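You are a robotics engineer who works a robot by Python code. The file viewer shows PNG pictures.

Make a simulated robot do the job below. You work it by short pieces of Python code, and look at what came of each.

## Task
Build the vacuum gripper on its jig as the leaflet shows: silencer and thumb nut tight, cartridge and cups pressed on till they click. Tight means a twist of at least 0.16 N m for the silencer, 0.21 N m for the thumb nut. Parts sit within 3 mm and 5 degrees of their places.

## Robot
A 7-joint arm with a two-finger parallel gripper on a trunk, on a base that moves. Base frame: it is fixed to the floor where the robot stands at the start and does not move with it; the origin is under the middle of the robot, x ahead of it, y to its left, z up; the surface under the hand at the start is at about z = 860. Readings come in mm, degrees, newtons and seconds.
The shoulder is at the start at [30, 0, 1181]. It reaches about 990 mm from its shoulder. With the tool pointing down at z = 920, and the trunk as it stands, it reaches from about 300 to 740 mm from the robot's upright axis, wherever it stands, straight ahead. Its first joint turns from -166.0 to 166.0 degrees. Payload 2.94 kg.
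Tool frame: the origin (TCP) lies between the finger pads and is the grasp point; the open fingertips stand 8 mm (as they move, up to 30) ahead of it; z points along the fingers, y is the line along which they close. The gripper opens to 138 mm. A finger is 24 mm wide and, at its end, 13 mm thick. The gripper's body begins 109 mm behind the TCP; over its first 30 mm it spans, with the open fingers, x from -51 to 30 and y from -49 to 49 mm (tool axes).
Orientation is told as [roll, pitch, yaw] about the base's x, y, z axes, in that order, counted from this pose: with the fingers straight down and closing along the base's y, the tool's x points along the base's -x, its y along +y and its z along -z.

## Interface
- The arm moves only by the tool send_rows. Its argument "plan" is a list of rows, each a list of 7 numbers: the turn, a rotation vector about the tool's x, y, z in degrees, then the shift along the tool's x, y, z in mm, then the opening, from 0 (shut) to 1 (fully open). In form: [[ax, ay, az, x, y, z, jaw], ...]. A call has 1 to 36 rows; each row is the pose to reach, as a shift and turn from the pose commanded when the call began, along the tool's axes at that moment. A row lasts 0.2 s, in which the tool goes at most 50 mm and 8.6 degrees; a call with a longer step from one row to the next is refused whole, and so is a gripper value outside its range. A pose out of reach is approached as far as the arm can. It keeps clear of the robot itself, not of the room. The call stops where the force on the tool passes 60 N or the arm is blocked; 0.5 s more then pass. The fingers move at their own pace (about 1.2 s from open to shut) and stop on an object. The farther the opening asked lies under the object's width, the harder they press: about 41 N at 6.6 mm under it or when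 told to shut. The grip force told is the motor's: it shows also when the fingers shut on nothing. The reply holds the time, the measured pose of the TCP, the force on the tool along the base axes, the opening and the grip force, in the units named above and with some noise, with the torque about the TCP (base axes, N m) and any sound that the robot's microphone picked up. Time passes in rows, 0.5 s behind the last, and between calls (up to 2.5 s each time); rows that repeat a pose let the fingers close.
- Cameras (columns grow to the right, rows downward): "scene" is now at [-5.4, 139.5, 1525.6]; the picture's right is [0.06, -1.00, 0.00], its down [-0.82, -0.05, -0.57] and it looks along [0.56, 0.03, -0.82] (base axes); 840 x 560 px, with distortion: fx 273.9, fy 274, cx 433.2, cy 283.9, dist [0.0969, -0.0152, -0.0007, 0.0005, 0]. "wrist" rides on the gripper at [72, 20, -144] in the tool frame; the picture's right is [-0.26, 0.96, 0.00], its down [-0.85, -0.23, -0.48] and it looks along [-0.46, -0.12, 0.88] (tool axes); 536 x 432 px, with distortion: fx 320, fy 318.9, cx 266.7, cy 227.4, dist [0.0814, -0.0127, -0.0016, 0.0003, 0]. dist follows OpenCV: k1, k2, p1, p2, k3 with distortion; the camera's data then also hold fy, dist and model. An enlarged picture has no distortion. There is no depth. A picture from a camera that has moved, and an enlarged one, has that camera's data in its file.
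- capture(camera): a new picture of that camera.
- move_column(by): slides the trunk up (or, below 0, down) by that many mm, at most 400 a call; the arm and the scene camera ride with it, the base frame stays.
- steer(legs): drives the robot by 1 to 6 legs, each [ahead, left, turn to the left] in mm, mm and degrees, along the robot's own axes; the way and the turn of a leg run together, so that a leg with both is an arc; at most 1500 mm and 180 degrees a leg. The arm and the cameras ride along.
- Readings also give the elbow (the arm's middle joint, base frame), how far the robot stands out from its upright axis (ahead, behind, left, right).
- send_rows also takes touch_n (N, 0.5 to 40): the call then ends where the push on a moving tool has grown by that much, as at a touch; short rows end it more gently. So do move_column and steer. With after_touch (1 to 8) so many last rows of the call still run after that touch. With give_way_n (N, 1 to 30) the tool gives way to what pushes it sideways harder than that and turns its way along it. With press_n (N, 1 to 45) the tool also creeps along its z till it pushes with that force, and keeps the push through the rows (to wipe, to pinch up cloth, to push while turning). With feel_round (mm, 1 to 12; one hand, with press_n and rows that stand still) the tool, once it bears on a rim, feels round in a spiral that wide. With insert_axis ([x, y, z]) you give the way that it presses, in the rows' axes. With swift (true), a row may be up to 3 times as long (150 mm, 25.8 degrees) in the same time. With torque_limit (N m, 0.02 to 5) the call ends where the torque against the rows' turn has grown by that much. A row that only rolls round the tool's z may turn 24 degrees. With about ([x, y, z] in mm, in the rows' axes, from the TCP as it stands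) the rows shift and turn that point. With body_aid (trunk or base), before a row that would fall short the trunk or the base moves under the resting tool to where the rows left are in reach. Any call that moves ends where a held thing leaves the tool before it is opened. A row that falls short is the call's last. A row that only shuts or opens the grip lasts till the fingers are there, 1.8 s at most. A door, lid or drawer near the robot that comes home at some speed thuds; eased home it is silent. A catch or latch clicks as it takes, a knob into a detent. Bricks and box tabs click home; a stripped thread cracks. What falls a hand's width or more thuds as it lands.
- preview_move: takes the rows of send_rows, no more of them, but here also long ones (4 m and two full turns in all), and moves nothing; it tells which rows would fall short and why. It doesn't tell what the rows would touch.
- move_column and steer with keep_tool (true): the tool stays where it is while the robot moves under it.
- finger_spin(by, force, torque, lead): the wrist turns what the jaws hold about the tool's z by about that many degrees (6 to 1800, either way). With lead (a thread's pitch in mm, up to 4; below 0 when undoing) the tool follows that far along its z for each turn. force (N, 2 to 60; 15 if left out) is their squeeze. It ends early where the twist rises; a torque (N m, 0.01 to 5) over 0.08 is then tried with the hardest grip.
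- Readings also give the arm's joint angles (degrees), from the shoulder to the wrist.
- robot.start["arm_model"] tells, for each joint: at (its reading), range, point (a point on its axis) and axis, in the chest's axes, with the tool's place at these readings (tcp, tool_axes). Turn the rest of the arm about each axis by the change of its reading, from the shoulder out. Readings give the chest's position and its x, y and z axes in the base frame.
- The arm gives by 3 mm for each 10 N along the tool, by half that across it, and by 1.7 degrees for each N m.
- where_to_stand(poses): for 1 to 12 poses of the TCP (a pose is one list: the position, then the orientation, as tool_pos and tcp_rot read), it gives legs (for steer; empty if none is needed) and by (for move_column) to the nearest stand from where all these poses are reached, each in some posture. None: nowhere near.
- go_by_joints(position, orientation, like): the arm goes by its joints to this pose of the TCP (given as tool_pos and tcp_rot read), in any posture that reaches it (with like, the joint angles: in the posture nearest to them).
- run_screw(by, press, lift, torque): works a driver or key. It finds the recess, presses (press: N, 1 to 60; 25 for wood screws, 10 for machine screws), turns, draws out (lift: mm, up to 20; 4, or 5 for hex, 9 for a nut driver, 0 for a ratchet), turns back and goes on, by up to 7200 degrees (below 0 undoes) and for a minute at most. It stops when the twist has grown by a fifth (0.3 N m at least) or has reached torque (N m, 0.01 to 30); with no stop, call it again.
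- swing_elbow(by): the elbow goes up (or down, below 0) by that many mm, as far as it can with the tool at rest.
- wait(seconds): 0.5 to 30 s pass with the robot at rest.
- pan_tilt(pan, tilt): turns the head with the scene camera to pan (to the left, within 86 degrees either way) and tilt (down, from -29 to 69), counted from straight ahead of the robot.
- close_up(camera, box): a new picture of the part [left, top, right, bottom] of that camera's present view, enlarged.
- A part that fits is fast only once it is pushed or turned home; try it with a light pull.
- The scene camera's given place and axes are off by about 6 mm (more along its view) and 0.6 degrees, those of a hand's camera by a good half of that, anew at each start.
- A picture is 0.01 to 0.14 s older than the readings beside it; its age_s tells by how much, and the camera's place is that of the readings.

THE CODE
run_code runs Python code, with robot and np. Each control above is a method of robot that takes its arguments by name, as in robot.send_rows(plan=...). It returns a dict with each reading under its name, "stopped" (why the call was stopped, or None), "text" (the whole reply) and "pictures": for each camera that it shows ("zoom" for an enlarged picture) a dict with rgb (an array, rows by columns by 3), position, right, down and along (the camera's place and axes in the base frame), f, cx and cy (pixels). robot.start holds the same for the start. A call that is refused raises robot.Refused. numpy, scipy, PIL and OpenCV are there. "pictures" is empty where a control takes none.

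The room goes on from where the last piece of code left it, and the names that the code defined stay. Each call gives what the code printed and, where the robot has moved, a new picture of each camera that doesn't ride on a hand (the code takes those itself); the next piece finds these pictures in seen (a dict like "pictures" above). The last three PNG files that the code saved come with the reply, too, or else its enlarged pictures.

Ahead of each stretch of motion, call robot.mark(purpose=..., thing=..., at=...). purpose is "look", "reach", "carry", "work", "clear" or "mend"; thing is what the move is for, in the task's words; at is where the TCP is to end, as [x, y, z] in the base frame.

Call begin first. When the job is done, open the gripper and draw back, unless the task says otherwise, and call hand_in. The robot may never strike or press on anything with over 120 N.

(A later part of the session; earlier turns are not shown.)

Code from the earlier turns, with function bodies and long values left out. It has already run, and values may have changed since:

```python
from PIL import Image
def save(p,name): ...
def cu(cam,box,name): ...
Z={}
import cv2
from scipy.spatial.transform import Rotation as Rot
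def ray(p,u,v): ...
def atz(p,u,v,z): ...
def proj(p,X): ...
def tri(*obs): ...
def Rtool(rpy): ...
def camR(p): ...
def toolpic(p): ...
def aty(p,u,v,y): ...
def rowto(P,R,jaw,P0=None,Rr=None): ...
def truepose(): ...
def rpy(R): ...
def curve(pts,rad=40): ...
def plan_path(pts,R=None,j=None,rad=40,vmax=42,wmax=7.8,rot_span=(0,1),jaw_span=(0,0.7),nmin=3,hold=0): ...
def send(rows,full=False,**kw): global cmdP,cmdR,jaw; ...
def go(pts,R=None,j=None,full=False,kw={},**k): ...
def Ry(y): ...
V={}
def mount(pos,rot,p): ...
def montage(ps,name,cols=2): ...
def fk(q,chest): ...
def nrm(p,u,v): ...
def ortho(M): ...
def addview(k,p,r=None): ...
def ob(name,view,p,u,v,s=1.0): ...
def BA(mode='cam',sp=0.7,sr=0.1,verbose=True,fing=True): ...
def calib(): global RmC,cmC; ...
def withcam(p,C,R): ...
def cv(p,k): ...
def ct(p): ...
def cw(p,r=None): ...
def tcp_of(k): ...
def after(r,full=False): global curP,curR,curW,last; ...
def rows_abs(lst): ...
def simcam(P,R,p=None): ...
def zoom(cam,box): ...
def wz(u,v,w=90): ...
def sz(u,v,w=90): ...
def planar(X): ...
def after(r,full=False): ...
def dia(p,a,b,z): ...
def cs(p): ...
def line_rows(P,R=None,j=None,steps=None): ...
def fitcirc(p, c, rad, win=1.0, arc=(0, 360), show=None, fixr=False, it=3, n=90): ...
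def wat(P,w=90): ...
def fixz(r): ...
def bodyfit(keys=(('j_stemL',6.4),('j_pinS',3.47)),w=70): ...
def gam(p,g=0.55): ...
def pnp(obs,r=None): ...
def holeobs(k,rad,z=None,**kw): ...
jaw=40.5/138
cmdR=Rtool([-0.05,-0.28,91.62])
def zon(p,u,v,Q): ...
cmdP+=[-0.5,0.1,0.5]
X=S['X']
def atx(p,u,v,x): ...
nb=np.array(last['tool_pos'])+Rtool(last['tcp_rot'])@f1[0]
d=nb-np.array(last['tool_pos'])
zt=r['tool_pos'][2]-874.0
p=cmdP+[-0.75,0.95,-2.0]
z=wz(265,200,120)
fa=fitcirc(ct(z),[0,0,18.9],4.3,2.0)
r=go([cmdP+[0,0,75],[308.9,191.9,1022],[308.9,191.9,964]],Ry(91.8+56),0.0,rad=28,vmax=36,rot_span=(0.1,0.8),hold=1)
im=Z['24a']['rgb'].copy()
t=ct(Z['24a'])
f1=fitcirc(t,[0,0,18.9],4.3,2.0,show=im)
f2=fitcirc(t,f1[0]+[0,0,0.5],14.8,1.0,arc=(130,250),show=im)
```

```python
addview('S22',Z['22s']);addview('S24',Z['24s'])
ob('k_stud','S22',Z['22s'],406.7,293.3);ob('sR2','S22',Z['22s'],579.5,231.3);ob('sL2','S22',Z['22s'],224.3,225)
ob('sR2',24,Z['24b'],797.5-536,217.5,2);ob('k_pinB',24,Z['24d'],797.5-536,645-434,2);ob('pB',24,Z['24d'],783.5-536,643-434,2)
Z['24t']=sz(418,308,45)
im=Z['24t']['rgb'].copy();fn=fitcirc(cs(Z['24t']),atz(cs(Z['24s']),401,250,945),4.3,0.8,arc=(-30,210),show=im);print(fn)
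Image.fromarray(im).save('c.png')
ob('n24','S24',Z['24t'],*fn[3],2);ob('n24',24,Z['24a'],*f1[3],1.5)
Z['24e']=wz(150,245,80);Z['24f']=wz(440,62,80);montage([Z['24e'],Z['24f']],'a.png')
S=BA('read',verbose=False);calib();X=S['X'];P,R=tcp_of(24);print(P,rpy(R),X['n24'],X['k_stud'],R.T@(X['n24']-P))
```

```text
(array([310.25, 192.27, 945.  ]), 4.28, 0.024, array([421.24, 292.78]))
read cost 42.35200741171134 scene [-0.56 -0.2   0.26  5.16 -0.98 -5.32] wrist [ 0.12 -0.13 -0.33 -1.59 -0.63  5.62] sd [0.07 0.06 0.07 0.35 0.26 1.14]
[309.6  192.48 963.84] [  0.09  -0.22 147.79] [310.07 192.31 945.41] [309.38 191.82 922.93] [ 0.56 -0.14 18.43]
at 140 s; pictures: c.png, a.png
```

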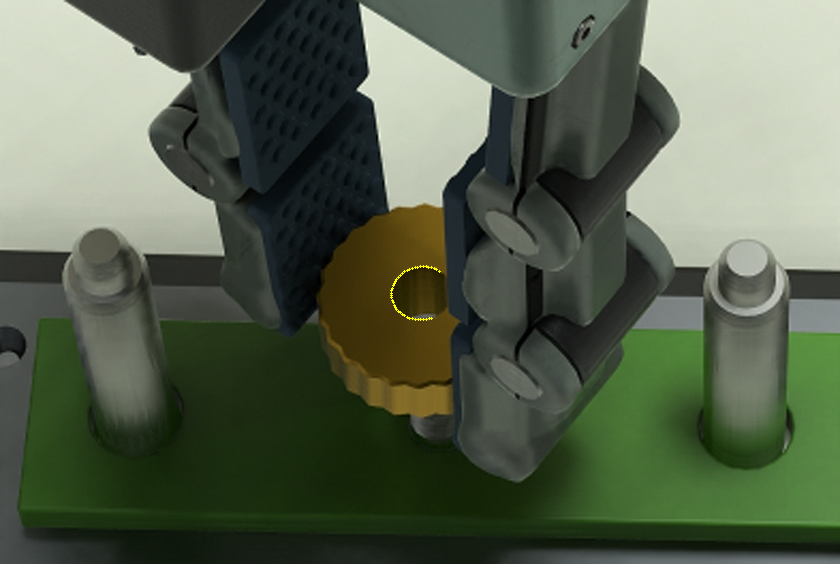

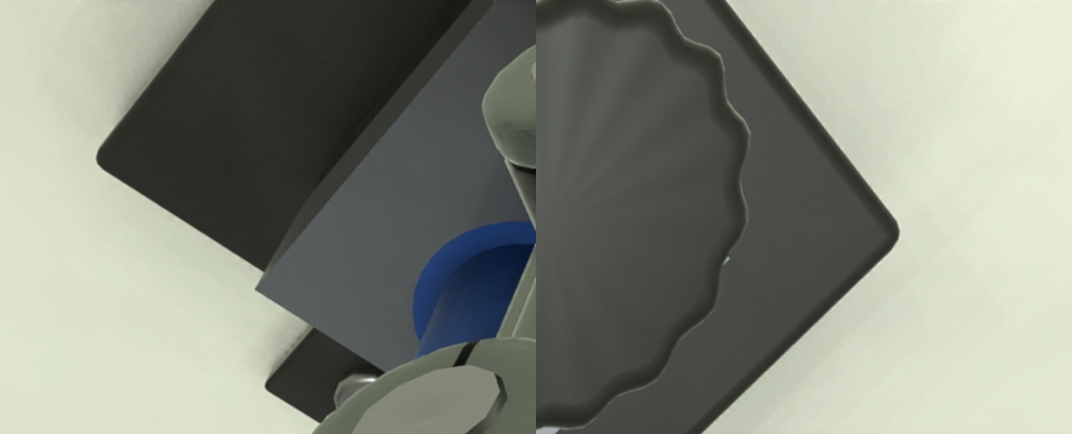

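```python
ob('k_farL',24,Z['24e'],254,290,2)
tx,ty=cmdP[0]-0.7,cmdP[1]-0.5
rows=[line_rows([tx,ty,z]) for z in [961.5,959,957]+list(np.arange(955.5,939,-1.1))]
r=send(rows,touch_n=5);fixz(r)
def nutpos(z0,show=True):
    zw=wz(265,200,120);im=zw['rgb'].copy();fw=fitcirc(cw(zw),[309.4,191.8,z0],4.28,1.5,show=im)
    zs=sz(418,310,45);im2=zs['rgb'].copy();fs=fitcirc(cs(zs),[309.4,191.8,z0],4.28,1.2,arc=(-30,210),show=im2)
    print('wrist',fw[:3],'scene',fs[:3],'tri',tri((cw(zw),*fw[3]),(cs(zs),*fs[3])),'in tool',atz(ct(zw),*fw[3],18.5))
    Image.fromarray(im).save('a.png');Image.fromarray(im2).save('c.png')
nutpos(r['tool_pos'][2]-18.5)
```

```text
t 143.4 stop stopped in row 14: the force on the tool changed by as much as was asked; the commanded pose now lies on the row's line, as far along as the tool got pos [308.7, 192.6, 947.5] [0.1, -0.2, 147.8] F [0.5, 0.3, 1.1] T [0.0, 0.0, 0.01] gap 29.1 41.1
   > joints allow a turn about the tool's z of: [350.0, -120.0]
   > stopped in row 14: the force on the tool changed by as much as was asked; the commanded pose now lies on the row's line, as far along as the tool got
   cam-pose [309.86 191.32 948.23] [ -0.07  -0.25 147.84] cmd [308.2 191.4 940.1] [  0.    0.  147.8]
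wrist (array([309.16, 192.46, 929.  ]), 4.27, 0.032) scene (array([309.12, 191.55, 929.  ]), 4.26, 0.039) tri (array([309.15, 191.93, 929.26]), [0.4260859564052542, 0.4260859564052507]) in tool [ 0.53 -0.15 18.5 ]
at 143 s; pictures: scene, a.png, c.png
```

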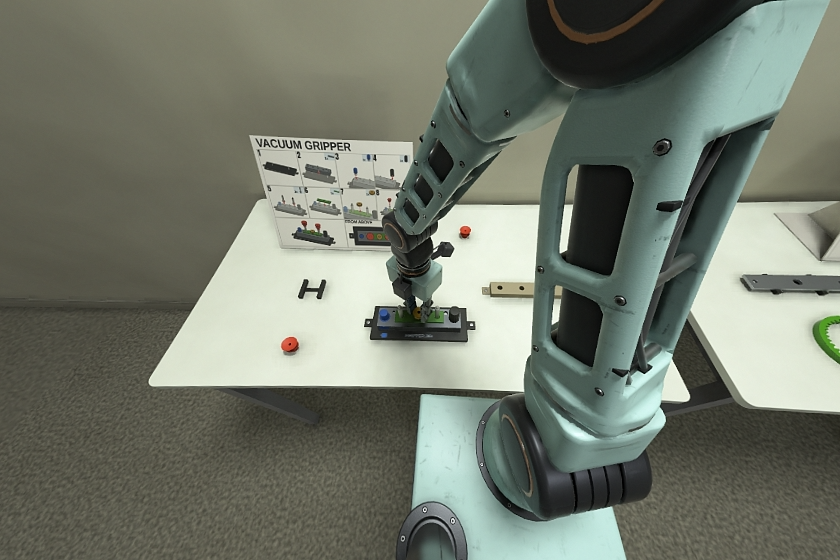

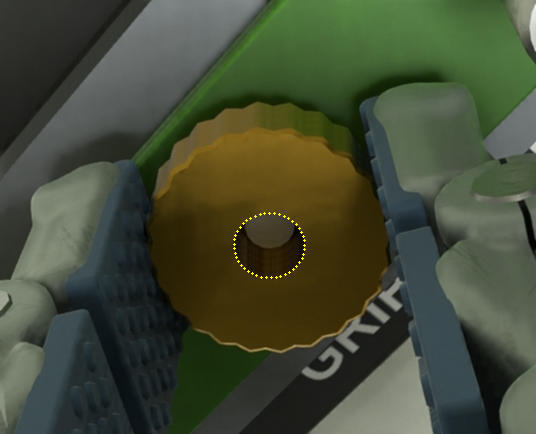

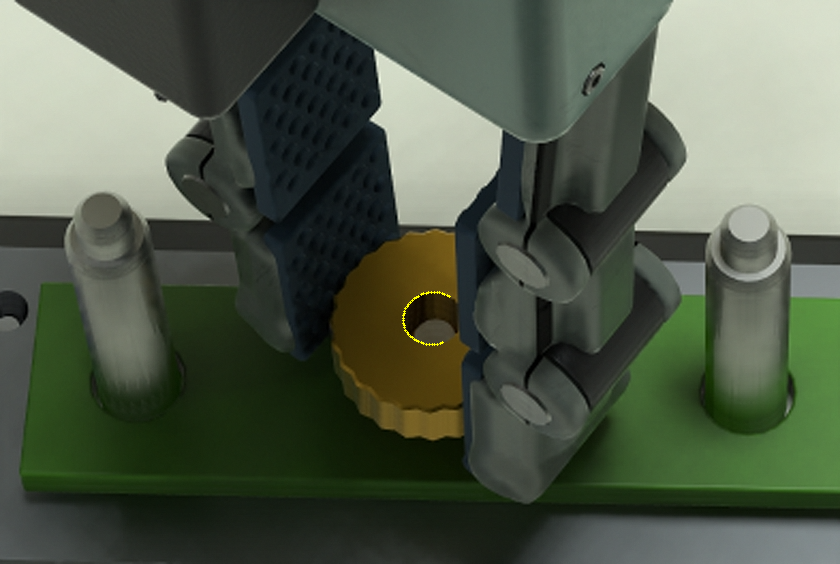

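```python
robot.mark(purpose='work',thing='thumb nut',at=[309.3,191.8,942])
off=np.array([0.53,-0.15,0]);A=cmdP+cmdR@off+[0.1,0.1,0]
Y0,Y1=147.8,35.8;JO,JC=38/138,22/138
FR=np.array([9,28,51,74,95,108,112])/112
def quiet(rows,**kw):
    global cmdP,cmdR,jaw,last
    r=robot.send_rows(plan=rows,**kw);e=np.array(rows[-1]);last=r
    cmdP=cmdP+cmdR@e[3:6]; cmdR=cmdR@Rot.from_rotvec(e[:3],degrees=True).as_matrix(); jaw=float(e[6])
    ex=[l for l in r['text'].split('\n') if l.startswith(('heard','stopped'))]
    print('t',r['clock'],r['tool_pos'],r['tcp_rot'],'F',r['force'],'T',r['ft_torque'],'gap',r['finger_gap'],r['grasp_force'],ex)
    return r
def turn(dz,pre,off=np.zeros(3),tl=0.14):
    z0=cmdP[2];rows=[]
    for f in FR:
        R=Ry(Y0+(Y1-Y0)*f);P=A-R@off;P[2]=z0-pre*min(1,f*4)-dz*f;rows.append(line_rows(P,R,jaw))
    return quiet(rows,torque_limit=tl)
def regrip(up):
    z0=cmdP[2];P0=cmdP.copy();y=rpy(cmdR)[2];rows=[line_rows(cmdP,cmdR,JO)]
    Pe=np.array([A[0],A[1],z0+up])
    for f in FR: rows.append(line_rows(P0+(Pe-P0)*f,Ry(y+(Y0-y)*f),JO))
    rows.append(line_rows(Pe,Ry(Y0),JC))
    return quiet(rows)
try:
    r=turn(0.45,1.3,off)
    for i in range(2):
        if r['stopped']:break
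        r=regrip(1.3)
        if r['stopped']:break
        r=turn(0.45,1.3)
    if not r['stopped']: r=regrip(1.3)
    after(r);nutpos(r['tool_pos'][2]-18.5)
except robot.Refused as e: print('refused',e)
```

```text
t 145.2 [310.1, 191.2, 947.2] [0.0, 0.2, 35.8] F [-0.7, -1.8, 2.9] T [0.02, 0.01, 0.05] gap 29.1 41.0 []
t 148.4 [308.9, 192.5, 946.5] [0.1, 0.4, 147.8] F [0.0, 0.2, 0.3] T [0.03, 0.01, 0.0] gap 29.7 39.5 []
t 150.1 [309.3, 192.5, 946.1] [-0.1, 0.0, 35.8] F [0.0, -0.7, 2.7] T [-0.01, 0.03, 0.0] gap 29.7 39.8 []
t 153.3 [309.0, 192.4, 946.6] [0.0, 0.2, 147.8] F [0.1, 0.1, -0.4] T [0.0, -0.02, 0.04] gap 30.1 39.6 []
t 155.0 [309.2, 192.5, 946.2] [-0.1, 0.1, 36.3] F [-0.7, 0.9, 5.9] T [-0.06, 0.06, 0.02] gap 30.1 40.0 []
t 158.9 [309.5, 192.4, 944.8] [0.3, 0.1, 148.2] F [0.1, -0.3, 0.1] T [0.0, -0.02, -0.02] gap 29.8 40.5 []
t 158.9 stop None pos [309.5, 192.4, 944.8] [0.3, 0.1, 148.2] F [0.1, -0.3, 0.1] T [0.0, -0.02, -0.02] gap 29.8 40.5
   > joints allow a turn about the tool's z of: [350.0, -120.0]
   cam-pose [312.27 191.45 947.05] [  0.22  -0.02 148.35] cmd [308.83 191.34 946.15] [  0.    0.  147.8]
wrist (array([309.67, 192.32, 926.3 ]), 4.25, 0.031) scene (array([309.98, 191.66, 926.3 ]), 4.28, 0.03) tri (array([309.79, 191.86, 926.85]), [0.2682570656825469, 0.26825706568244195]) in tool [ 0.15 -0.12 18.5 ]
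at 159 s; pictures: scene, a.png, c.png
```

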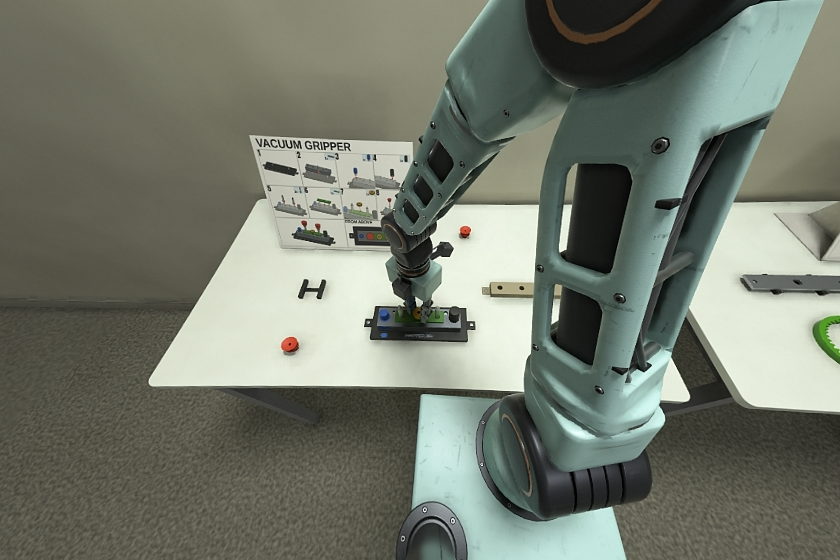

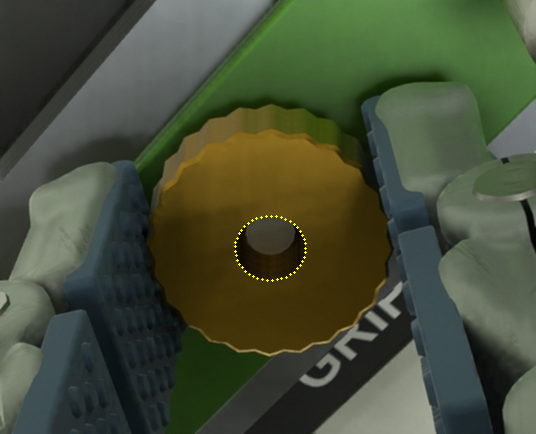

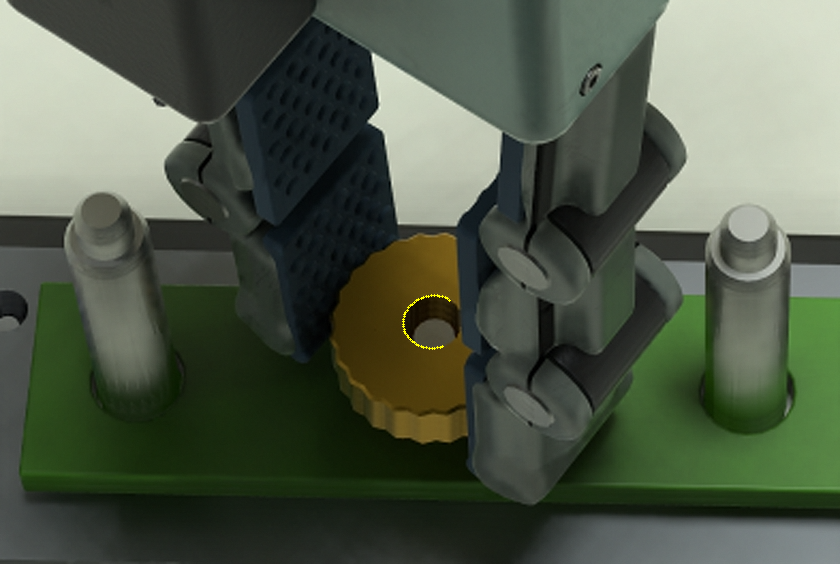

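```python
print(last['joint angles'],last['elbow'])
for i in range(7):
    r=turn(0.39,0.6);print('    ',r['joint angles'])
    if r['stopped']:break
    r=regrip(0.6);print('    ',r['joint angles'])
    if r['stopped']:break
after(r);nutpos(cmdP[2]-18.5)
```

```text
[-13.6, 19.6, 23.0, 133.7, -15.7, 29.4, -99.0] [173.3, 49.5, 1509.1]
t 160.8 [309.9, 192.3, 944.4] [0.0, 0.0, 35.9] F [-1.6, -0.4, 2.2] T [0.01, -0.02, 0.06] gap 29.8 40.1 []
     [-38.8, 18.2, -4.6, 133.8, 3.0, 28.1, -4.2]
t 164.1 [309.6, 192.3, 944.4] [-0.1, 0.0, 147.9] F [-0.9, -0.9, 0.1] T [-0.01, 0.0, 0.0] gap 29.0 40.3 []
     [-13.6, 19.4, 23.0, 134.0, -15.8, 28.9, -98.5]
t 165.9 [309.5, 191.7, 945.3] [0.0, 0.1, 35.7] F [0.0, 0.5, 2.7] T [-0.01, 0.02, 0.01] gap 29.0 39.6 []
     [-38.7, 18.3, -4.6, 133.8, 3.0, 28.1, -4.1]
t 169.1 [309.3, 191.7, 945.3] [0.0, 0.1, 148.1] F [-0.1, 0.2, 0.3] T [0.02, 0.01, -0.01] gap 29.2 39.8 []
     [-13.5, 19.5, 23.2, 134.1, -16.3, 28.8, -98.2]
t 170.9 [309.5, 191.7, 944.9] [0.0, 0.1, 35.7] F [0.2, 0.0, 1.7] T [-0.05, 0.02, 0.06] gap 29.2 39.8 []
     [-38.0, 18.5, -3.8, 133.8, 2.5, 27.9, -3.6]
t 174.1 [309.6, 191.4, 944.9] [0.0, 0.3, 148.1] F [-0.5, -0.1, 0.5] T [-0.03, -0.01, 0.0] gap 29.9 40.1 []
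     [-14.6, 19.4, 21.9, 134.1, -15.5, 28.6, -99.1]
t 175.9 [308.8, 191.4, 945.1] [-0.1, 0.1, 35.9] F [-1.7, -0.3, 1.8] T [0.01, -0.01, 0.01] gap 29.9 40.0 []
     [-39.5, 18.4, -5.5, 133.8, 3.6, 28.2, -4.7]
t 179.5 [308.8, 191.7, 944.6] [0.0, 0.3, 147.9] F [-0.3, 0.0, -0.8] T [-0.01, -0.01, 0.0] gap 29.4 40.0 []
     [-14.4, 19.5, 22.3, 134.1, -16.0, 28.6, -98.2]
t 181.3 [310.4, 191.7, 944.7] [-0.1, 0.1, 35.9] F [0.6, -0.2, -0.6] T [-0.06, 0.07, 0.04] gap 29.4 39.4 []
     [-38.8, 18.5, -4.8, 133.9, 3.3, 27.9, -4.5]
t 185.3 [308.9, 191.2, 945.5] [0.0, 0.1, 148.1] F [-0.4, 0.8, 4.1] T [0.0, 0.01, 0.03] gap 29.0 39.9 []
     [-13.8, 19.5, 22.8, 134.1, -16.0, 28.7, -98.3]
t 187.1 [309.3, 191.2, 945.1] [-0.1, 0.0, 35.9] F [0.1, 0.1, 2.1] T [-0.03, 0.04, 0.03] gap 29.0 39.3 []
     [-38.6, 18.4, -4.5, 133.8, 2.9, 28.0, -4.0]
t 190.4 [307.8, 191.9, 943.8] [0.0, 0.2, 148.0] F [0.3, 0.4, 0.5] T [0.01, 0.0, 0.06] gap 29.5 39.4 []
     [-15.4, 19.6, 21.1, 134.1, -15.3, 28.2, -99.2]
t 192.2 [307.8, 191.9, 943.4] [0.0, 0.2, 35.8] F [0.5, -0.3, 0.1] T [0.01, 0.01, 0.03] gap 29.5 39.1 []
     [-38.3, 18.7, -4.1, 133.9, 2.7, 27.7, -3.9]
t 195.4 [307.7, 192.0, 943.5] [0.0, 0.3, 148.1] F [-0.4, 0.5, 0.5] T [-0.01, -0.02, 0.0] gap 29.9 39.7 []
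     [-15.1, 19.7, 21.4, 134.2, -15.6, 28.2, -98.9]
t 195.4 stop None pos [307.7, 192.0, 943.5] [0.0, 0.3, 148.1] F [-0.4, 0.5, 0.5] T [-0.01, -0.02, 0.0] gap 29.9 39.7
   > joints allow a turn about the tool's z of: [350.0, -120.0]
   cam-pose [311.55 190.97 943.82] [ -0.07   0.32 148.08] cmd [308.83 191.34 943.42] [  0.    0.  147.8]
wrist (array([309.76, 192.27, 924.92]), 4.41, 0.194) scene (array([309.32, 191.68, 924.92]), 4.13, 0.06) tri (array([309.61, 192.03, 924.64]), [0.33678254718781625, 0.33678254718780326]) in tool [ 1.55 -1.31 18.5 ]
at 195 s; pictures: scene, a.png, c.png
```

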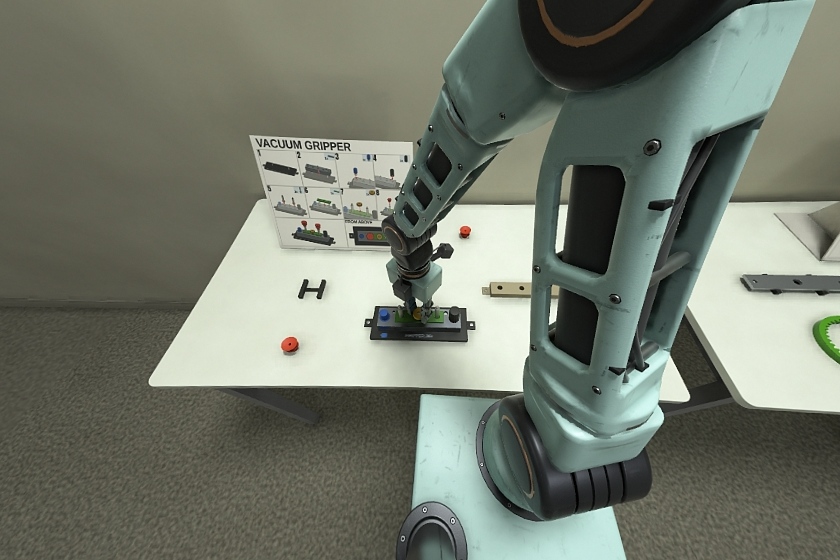

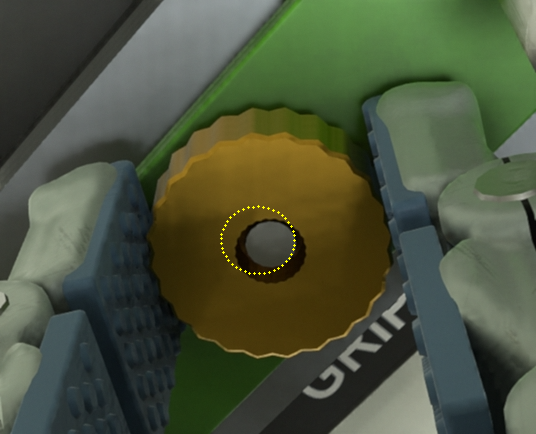

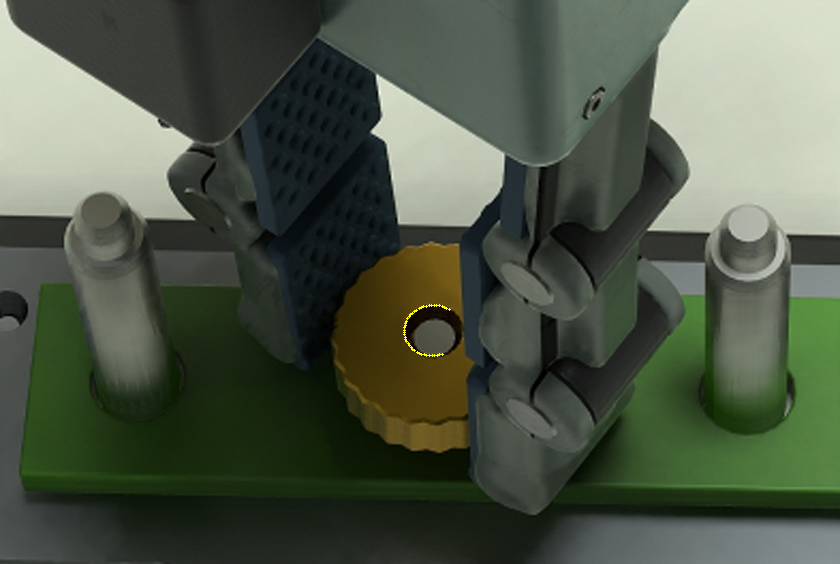

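```python
JC=27.2/138;jaw=JC
FRs=np.array([6,18,32,46,60,74,88,102,110,112])/112
def turn(dz,pre,tl=0.1):
    z0=cmdP[2];rows=[]
    for f in FRs:
        R=Ry(Y0+(Y1-Y0)*f);P=A.copy();P[2]=z0-pre*min(1,f*4)-dz*f;rows.append(line_rows(P,R,jaw))
    return quiet(rows,torque_limit=tl)
for i in range(6):
    zprev=cmdP[2]
    r=turn(0.39,0.4)
    if r['stopped'] or abs(r['ft_torque'][2])>0.11:break
    r=regrip(0.4)
    if r['stopped']:break
after(r,True);nutpos(cmdP[2]-18.5)
```

```text
t 197.7 [309.0, 190.8, 941.5] [-0.1, 0.1, 35.9] F [0.7, -1.2, -0.6] T [-0.03, -0.03, 0.06] gap 29.9 14.2 []
t 200.6 [308.9, 190.6, 941.4] [0.0, 0.2, 147.8] F [0.4, -0.4, 0.1] T [-0.02, 0.05, -0.06] gap 29.5 11.3 []
t 202.9 [308.8, 190.6, 941.0] [-0.1, 0.0, 36.2] F [-1.2, -0.2, 0.5] T [0.0, -0.02, -0.03] gap 29.5 10.8 []
t 205.6 [309.1, 190.9, 942.8] [-0.1, 0.1, 148.1] F [0.6, 0.4, 0.2] T [-0.01, -0.03, 0.01] gap 29.3 7.6 []
t 208.0 [307.4, 192.3, 941.6] [0.0, 0.0, 42.2] F [-1.2, -1.3, -0.1] T [0.07, 0.05, -0.06] gap 29.3 10.2 ['stopped in row 10: the torque grew by the amount asked; the commanded pose is now the measured one']
clock: 208.0
tool_pos: [307.4, 192.3, 941.6]
tcp_rot: [0.0, 0.0, 42.2]
force: [-1.2, -1.3, -0.1]
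ft_torque: [0.07, 0.05, -0.06]
finger_gap: 29.3
grasp_force: 10.2
joint angles: [-36.7, 18.8, -2.5, 134.1, 1.8, 27.1, -9.5]
elbow: [146.6, 87.3, 1511.8]
joints allow a turn about the tool's z of: [240.0, -220.0]
trunk travel left (down, up): [-400.0, 54.0]
robot x, y, heading: [0.4, -1.2, -0.0]
stands out: [363.0, 283.0, 283.0, 283.0]
chest position: [-0.3, 0.0, 1179.4]
chest axes: [[1.0, -0.0001, 0.0001], [0.0001, 1.0, 0.0], [-0.0001, 0.0, 1.0]]
head pan, tilt: [3.4, 55.6]
stopped in row 10: the torque grew by the amount asked; the commanded pose is now the measured one
   cam-pose [309.68 191.8  942.52] [ 0.02 -0.02 42.18] cmd [308.83 191.34 941.85] [ 0.   0.  35.8]
wrist (array([308.35, 192.51, 923.35]), 3.88, 0.125) scene (array([309.5 , 191.63, 923.35]), 4.27, 0.025) tri (array([304.66, 190.69, 932.38]), [0.1336231431480834, 0.13362314314813156]) in tool [-0.96 -0.52 18.5 ]
at 208 s; pictures: scene, a.png, c.png
```

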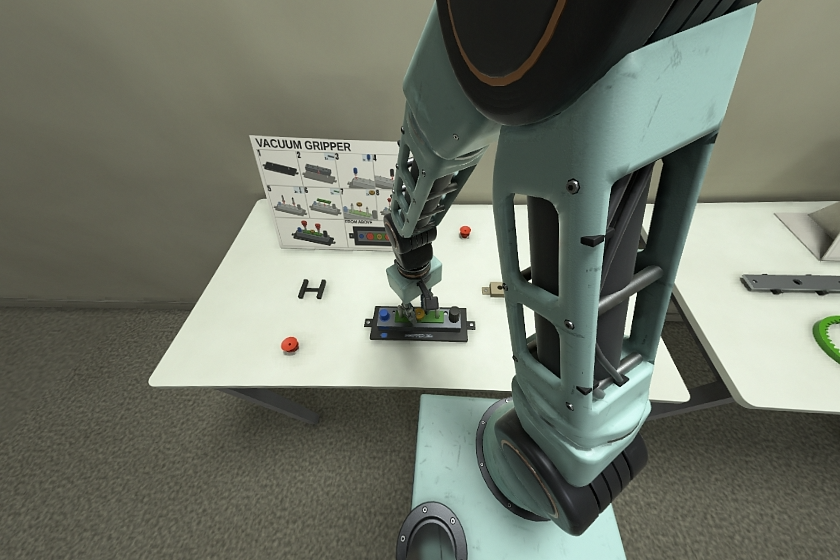

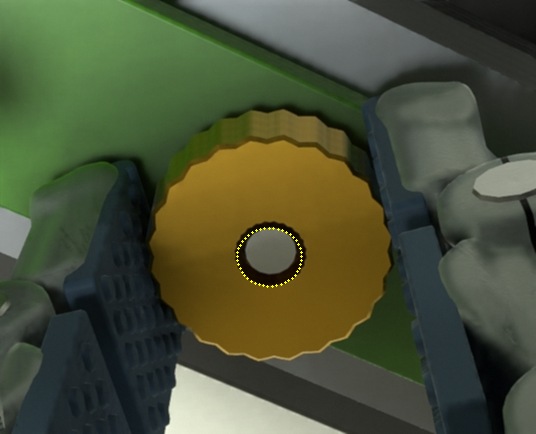

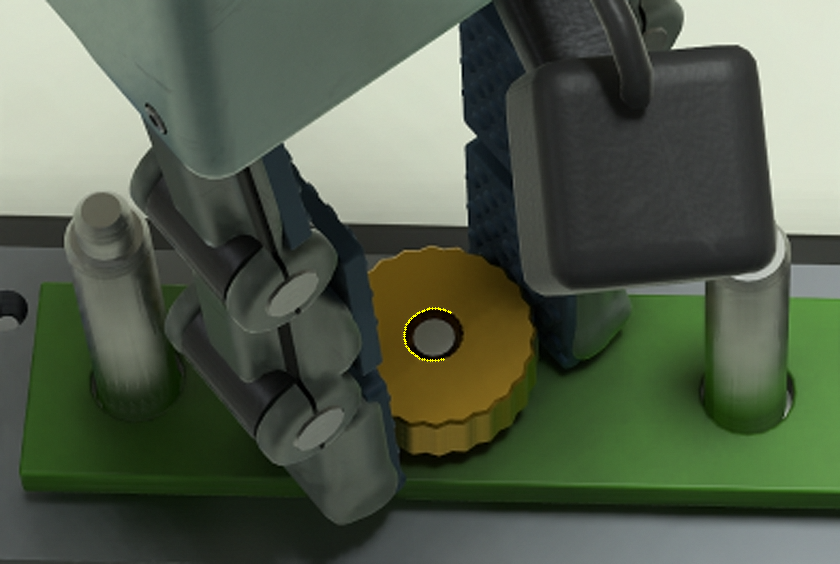

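```python
cmdR=Rtool([0,-0.05,42.1]);cmdP[2]=942.0
Y0=135;JC=20/138
r=regrip(0.3)
rows=[[0,0,float(a),0,0,0.0035*a,jaw] for a in np.arange(0,71,2.0)]
r=robot.send_rows(plan=rows,torque_limit=0.30);after(r,True)
nutpos(923.4)
```

```text
t 211.0 [307.6, 192.2, 942.1] [0.1, 0.0, 135.4] F [0.4, -0.6, 0.2] T [-0.06, -0.02, 0.0] gap 29.3 34.8 []
clock: 218.4
tool_pos: [307.4, 192.3, 941.9]
tcp_rot: [-0.1, 0.2, 111.2]
force: [-0.9, -0.3, 0.1]
ft_torque: [0.0, 0.03, -0.13]
finger_gap: 28.6
grasp_force: 34.4
joint angles: [-20.6, 19.3, 15.3, 134.1, -11.1, 27.5, -66.3]
elbow: [170.1, 62.4, 1506.3]
joints allow a turn about the tool's z of: [310.0, -160.0]
trunk travel left (down, up): [-400.0, 54.0]
robot x, y, heading: [0.4, -1.2, -0.0]
stands out: [364.0, 283.0, 283.0, 283.0]
chest position: [-0.2, 0.1, 1179.4]
chest axes: [[1.0, 0.0, 0.0], [0.0, 1.0, 0.0], [0.0, 0.0, 1.0]]
head pan, tilt: [3.4, 55.6]
stopped in row 14: the torque grew by the amount asked; the commanded pose is now the measured one
   cam-pose [311.57 190.87 941.79] [ -0.1    0.03 111.2 ] cmd [308.83 191.34 942.3 ] [  0.   0. 135.]
wrist (array([309.2 , 191.81, 923.4 ]), 4.5, 0.235) scene (array([309.97, 190.71, 923.4 ]), 4.11, 0.182) tri (array([309.15, 190.72, 925.29]), [0.2350762568193449, 0.23507625681941013]) in tool [ 1.05 -1.47 18.5 ]
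at 218 s; pictures: scene, a.png, c.png
```

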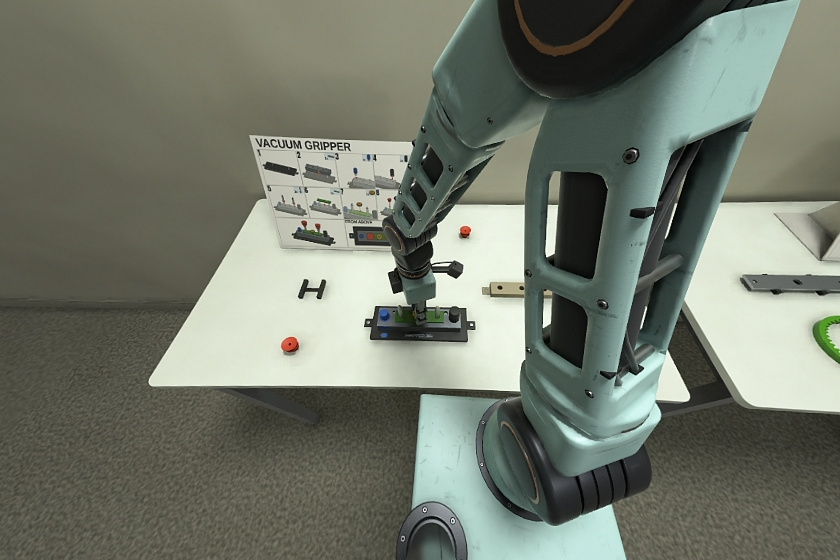

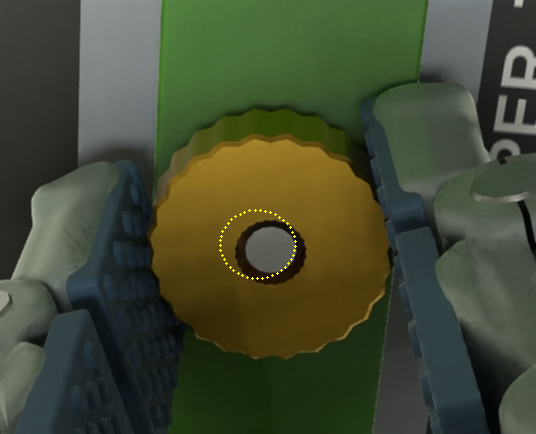

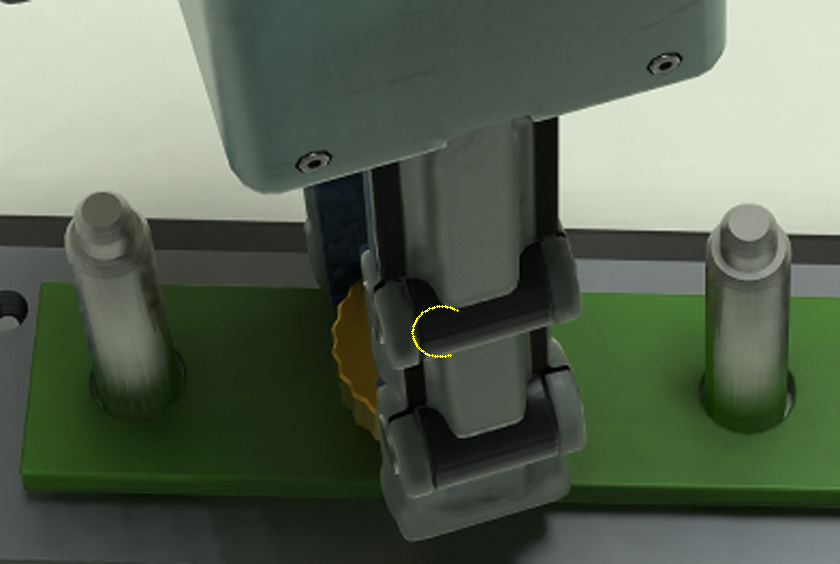

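```python
cmdR=Rtool([-0.05,0.0,111.1]);cmdP[2]=942.2
r=quiet([[0,0,a,0,0,0,jaw] for a in (1.0,2.0,2.0)]);print(r['text'])
```

```text
t 219.0 [307.4, 192.4, 941.9] [-0.1, 0.1, 110.3] F [-0.3, 0.2, -1.0] T [0.01, 0.03, 0.37] gap 28.6 34.6 []
clock: 219.0
tool_pos: [307.4, 192.4, 941.9]
tcp_rot: [-0.1, 0.1, 110.3]
force: [-0.3, 0.2, -1.0]
ft_torque: [0.01, 0.03, 0.37]
finger_gap: 28.6
grasp_force: 34.6
joint angles: [-20.7, 19.3, 15.1, 134.1, -11.0, 27.5, -65.6]
elbow: [162.4, 60.5, 1507.5]
joints allow a turn about the tool's z of: [310.0, -160.0]
trunk travel left (down, up): [-400.0, 54.0]
robot x, y, heading: [0.4, -1.2, -0.0]
stands out: [364.0, 283.0, 283.0, 283.0]
chest position: [-0.2, 0.1, 1179.4]
chest axes: [[1.0, 0.0, 0.0], [0.0, 1.0, 0.0], [0.0, 0.0, 1.0]]
head pan, tilt: [3.4, 55.6]
at 219 s; pictures: scene
```

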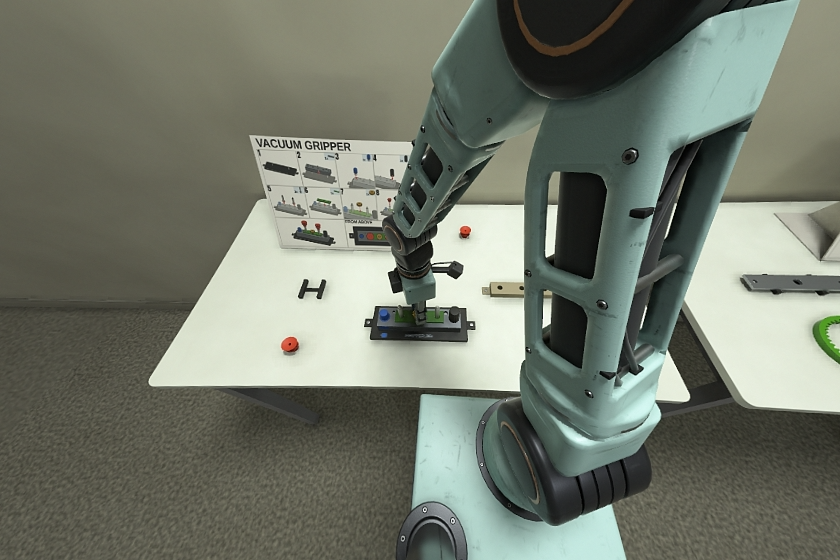

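```python
c=X['cupRh'];print(c)
for z in (889,890,891,892,893):
    out=[]
    for p,uv,arc in((cv(Z['13b'],13),(202,288),(-60,110)),(cv(Z['1e'],1),(233,312),(-20,150)),(cv(Z['cupR'],'S'),(183.5,331),(-90,90))):
        f=fitcirc(p,atz(p,*uv,z),18,1.5,arc=arc);out.append((f[0][:2],f[1],f[2]))
    print(z,out)
p=cv(Z['13b'],13);im=cv2.resize(p['rgb'],None,fx=2,fy=2)
for rad,z in((18,891),(15.5,881),(15.5,874),(9.5,860.3)):
    for a in np.radians(np.arange(0,360,5)):
        q=proj(p,[c[0]+rad*np.cos(a),c[1]+rad*np.sin(a),z])*2;cv2.circle(im,(int(q[0]),int(q[1])),1,(255,255,0),-1)
Image.fromarray(im).save('a.png')
Z['25L']=sz(290,345,50);Z['25R']=sz(465,232,50);montage([Z['25L'],Z['25R']],'c.png')
for k,uv in(('25L',(415,270)),('25R',(420,270))):
    print(proj(cs(Z[k]),c))
```

```text
[636.56  71.15 885.62]
889 [(array([637.75,  71.88]), 17.58, 0.029), (array([637.17,  72.98]), 17.53, 0.027), (array([637.5 ,  71.16]), 17.7, 0.055)]
890 [(array([636.51,  70.98]), 17.47, 0.026), (array([636.63,  71.39]), 17.45, 0.028), (array([636.49,  71.26]), 17.67, 0.057)]
891 [(array([635.25,  70.06]), 17.39, 0.029), (array([636.1 ,  69.79]), 17.36, 0.028), (array([635.48,  71.36]), 17.65, 0.057)]
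892 [(array([634.01,  69.15]), 17.29, 0.027), (array([635.55,  68.19]), 17.29, 0.027), (array([634.48,  71.46]), 17.61, 0.056)]
893 [(array([632.76,  68.23]), 17.19, 0.026), (array([635.01,  66.59]), 17.2, 0.027), (array([633.47,  71.56]), 17.59, 0.057)]
[ 3336.51 -1637.52]
[424.59 256.68]
at 219 s; pictures: a.png, c.png
```

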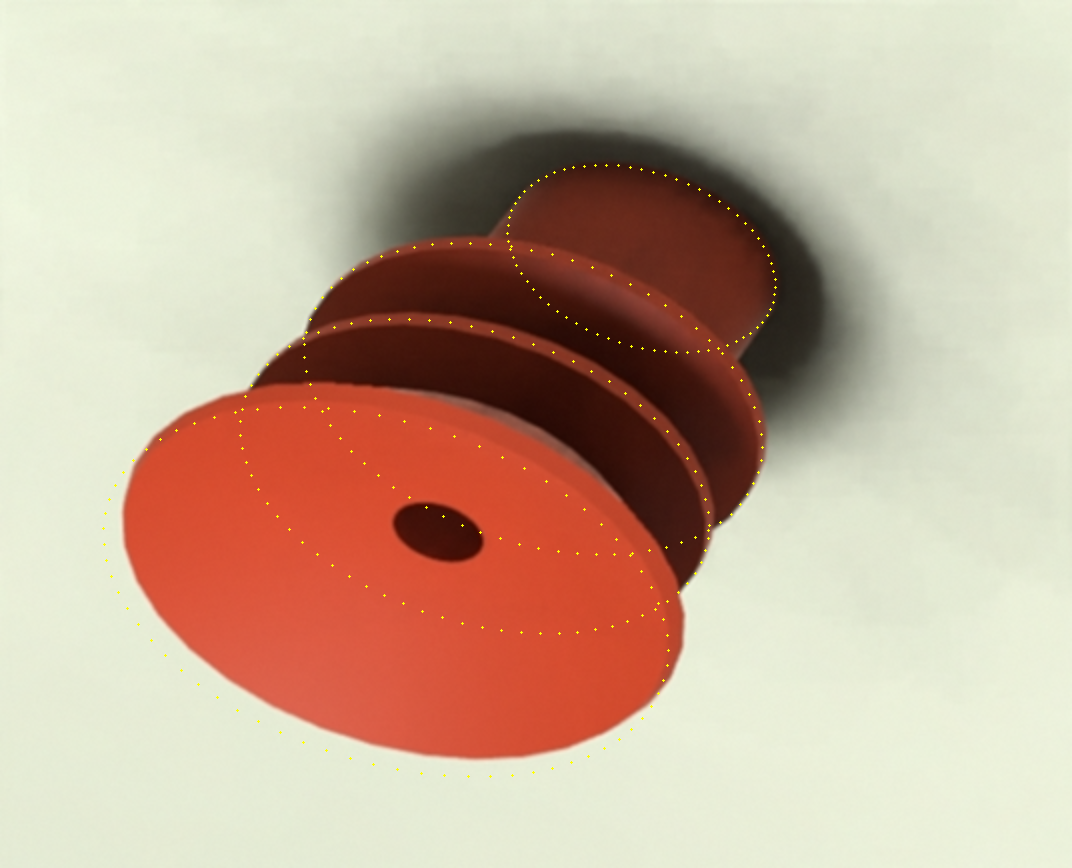

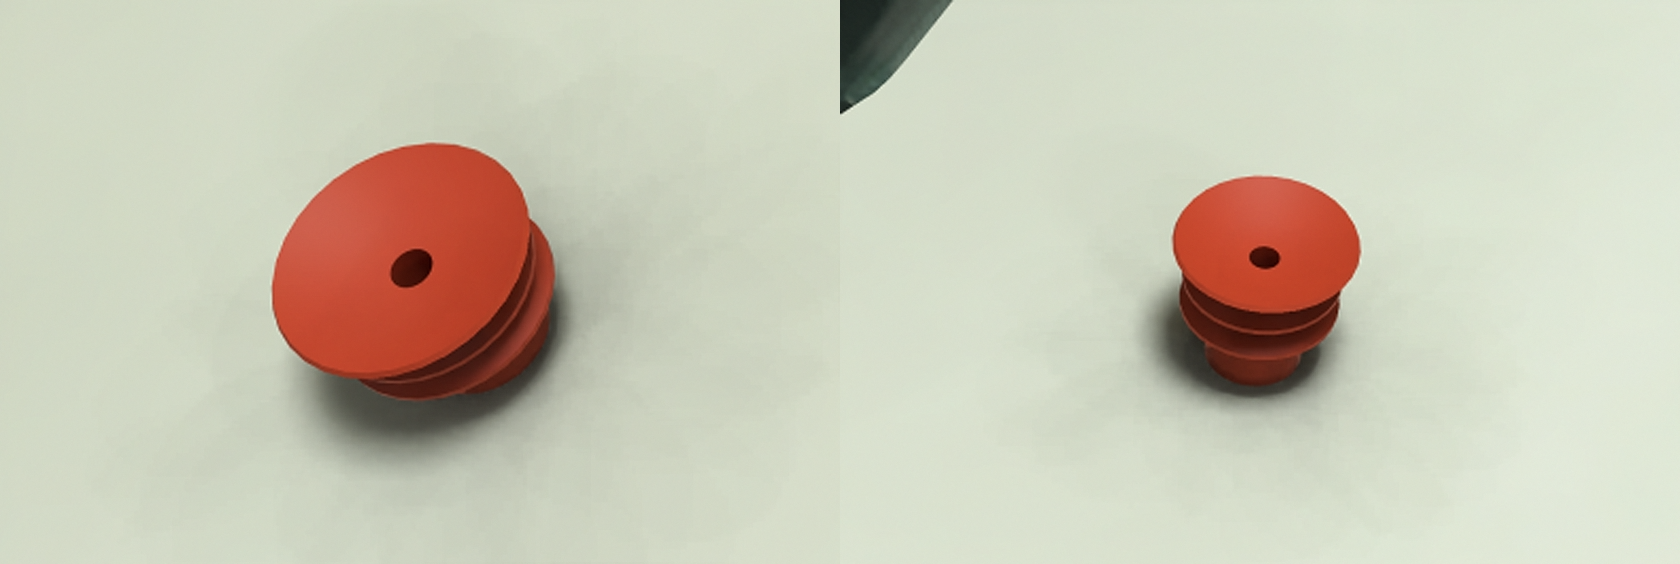

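```python
cL=atz(cs(Z['25L']),411.5,268,885.6);print(cL)
robot.mark(purpose='clear',thing='thumb nut',at=[309.3,191.8,1000])
r=quiet([line_rows(cmdP,Ry(110.3),j=0.36)])
cmdP+=[0.5,0.4,0]
robot.mark(purpose='reach',thing='first cup',at=[cL[0],cL[1],898.5])
r=go([[cmdP[0],cmdP[1],1020],[cL[0],cL[1],985],[cL[0],cL[1],899.5]],Ry(91.8),0.42,rad=28,vmax=38,rot_span=(0.1,0.8),hold=1)
V[26]=curW; save(curW,'w.png')
def cupfit(zt,guess=(0,0),win=3):
    z=wz(265,212,150);im=z['rgb'].copy();t=ct(z)
    f1=fitcirc(t,[guess[0],guess[1],zt+4.4],2.8,win*0.8,show=im);f2=fitcirc(t,[f1[0][0],f1[0][1],zt],17.5,1.2,arc=(125,255),show=im);print('hole',f1,'rim',f2)
    Image.fromarray(cv2.resize(im,None,fx=1.5,fy=1.5)).save('a.png');return z,f1,f2
z,f1,f2=cupfit(r['tool_pos'][2]-890)
```

```text
[229.81 498.74 885.6 ]
t 219.7 [307.4, 192.3, 941.9] [-0.1, 0.1, 110.8] F [-0.6, -0.1, 1.1] T [-0.01, 0.0, -0.02] gap 50.0 0.1 []
t 223.2 stop None pos [226.6, 498.7, 898.5] [0.0, 0.0, 92.4] F [0.1, 0.5, -0.3] T [0.01, -0.03, 0.03] gap 55.8 0.1
   > joints allow a turn about the tool's z of: [230.0, -190.0]
   cam-pose [227.66 499.29 898.42] [ 0.01 -0.18 92.29] cmd [229.81 498.74 899.5 ] [ 0.   0.  91.8]
hole (array([ 0.78, -2.92, 12.9 ]), 2.91, 0.001, array([249.8 , 215.68])) rim (array([ 1.02, -2.84,  8.5 ]), 17.66, 0.023, array([249.33, 227.49]))
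at 223 s; pictures: scene, w.png, a.png
```

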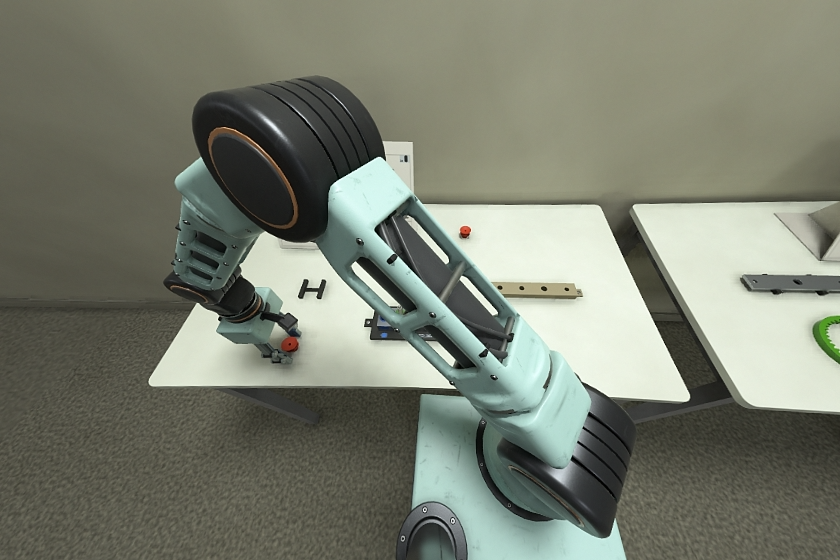

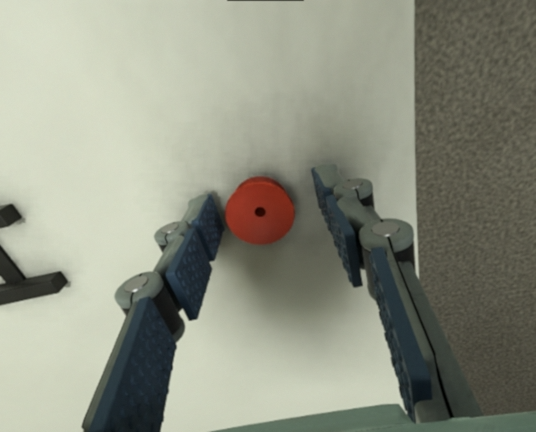

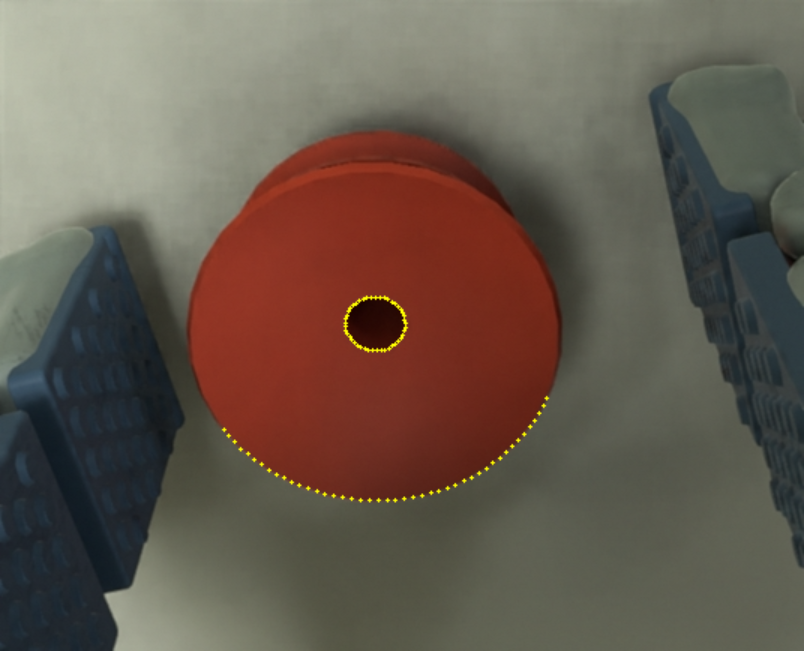

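```python
cmdR=Ry(92.3);cmdP=np.array([226.9,499.4,899.2])
p=cmdP+[2.93,-0.75,0]
r=send([line_rows(p,j=0.38),line_rows(p,j=0.33),line_rows(p,j=0.0),line_rows(p,j=0.0)])
z,f1,f2=cupfit(8.7,win=2);za=z
assert 29<r['finger_gap']<37 and f1[2]<0.1
s=X['sL2']
robot.mark(purpose='carry',thing='first cup',at=[s[0],s[1],990])
r=go([cmdP+[0,0,105],[s[0],s[1],1030],[s[0],s[1],1008]],Ry(91.8),0.0,rad=45,vmax=36,hold=1)
V[27]=curW;addview(27,curW,r); save(curW,'w.png')
z,f1,f2=cupfit(8.7,win=2);Z['27a']=z
Z['27b']=wat(X['sR2'],70);Z['27c']=wat(X['k_stud'],70)
montage([za,Z['27a'],Z['27b'],Z['27c']],'a.png')
Z['27s']=sz(400,305,60);save(Z['27s'],'c.png')
```

```text
t 224.7 stop None pos [229.7, 497.2, 899.1] [0.0, -0.1, 92.4] F [-0.5, -0.5, 0.2] T [0.03, -0.03, -0.01] gap 33.6 40.7
   > mean force: [-0.01, -0.03, 0.11]
   > joints allow a turn about the tool's z of: [230.0, -190.0]
   cam-pose [230.26 496.93 898.88] [ 0.02 -0.23 92.36] cmd [229.83 498.65 899.2 ] [ 0.   0.  92.3]
hole (array([-0.9, -0.1, 13.1]), 2.91, 0.02, array([271.42, 220.62])) rim (array([-0.68, -0.03,  8.7 ]), 17.63, 0.035, array([271.44, 232.68]))
t 228.0 stop None pos [306.7, 235.6, 1007.5] [-0.1, 0.3, 91.9] F [0.4, -0.7, 0.0] T [0.0, -0.05, 0.06] gap 33.6 41.0
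   > joints allow a turn about the tool's z of: [230.0, -180.0]
   cam-pose [ 308.48  235.4  1008.34] [-0.12  0.33 91.87] cmd [ 307.65  236.55 1008.  ] [ 0.   0.  91.8]
hole (array([-0.9, -0.1, 13.1]), 2.91, 0.016, array([271.42, 220.63])) rim (array([-0.89, -0.11,  8.7 ]), 17.41, 0.035, array([271.3 , 234.09]))
at 228 s; pictures: scene, w.png, a.png, c.png
```

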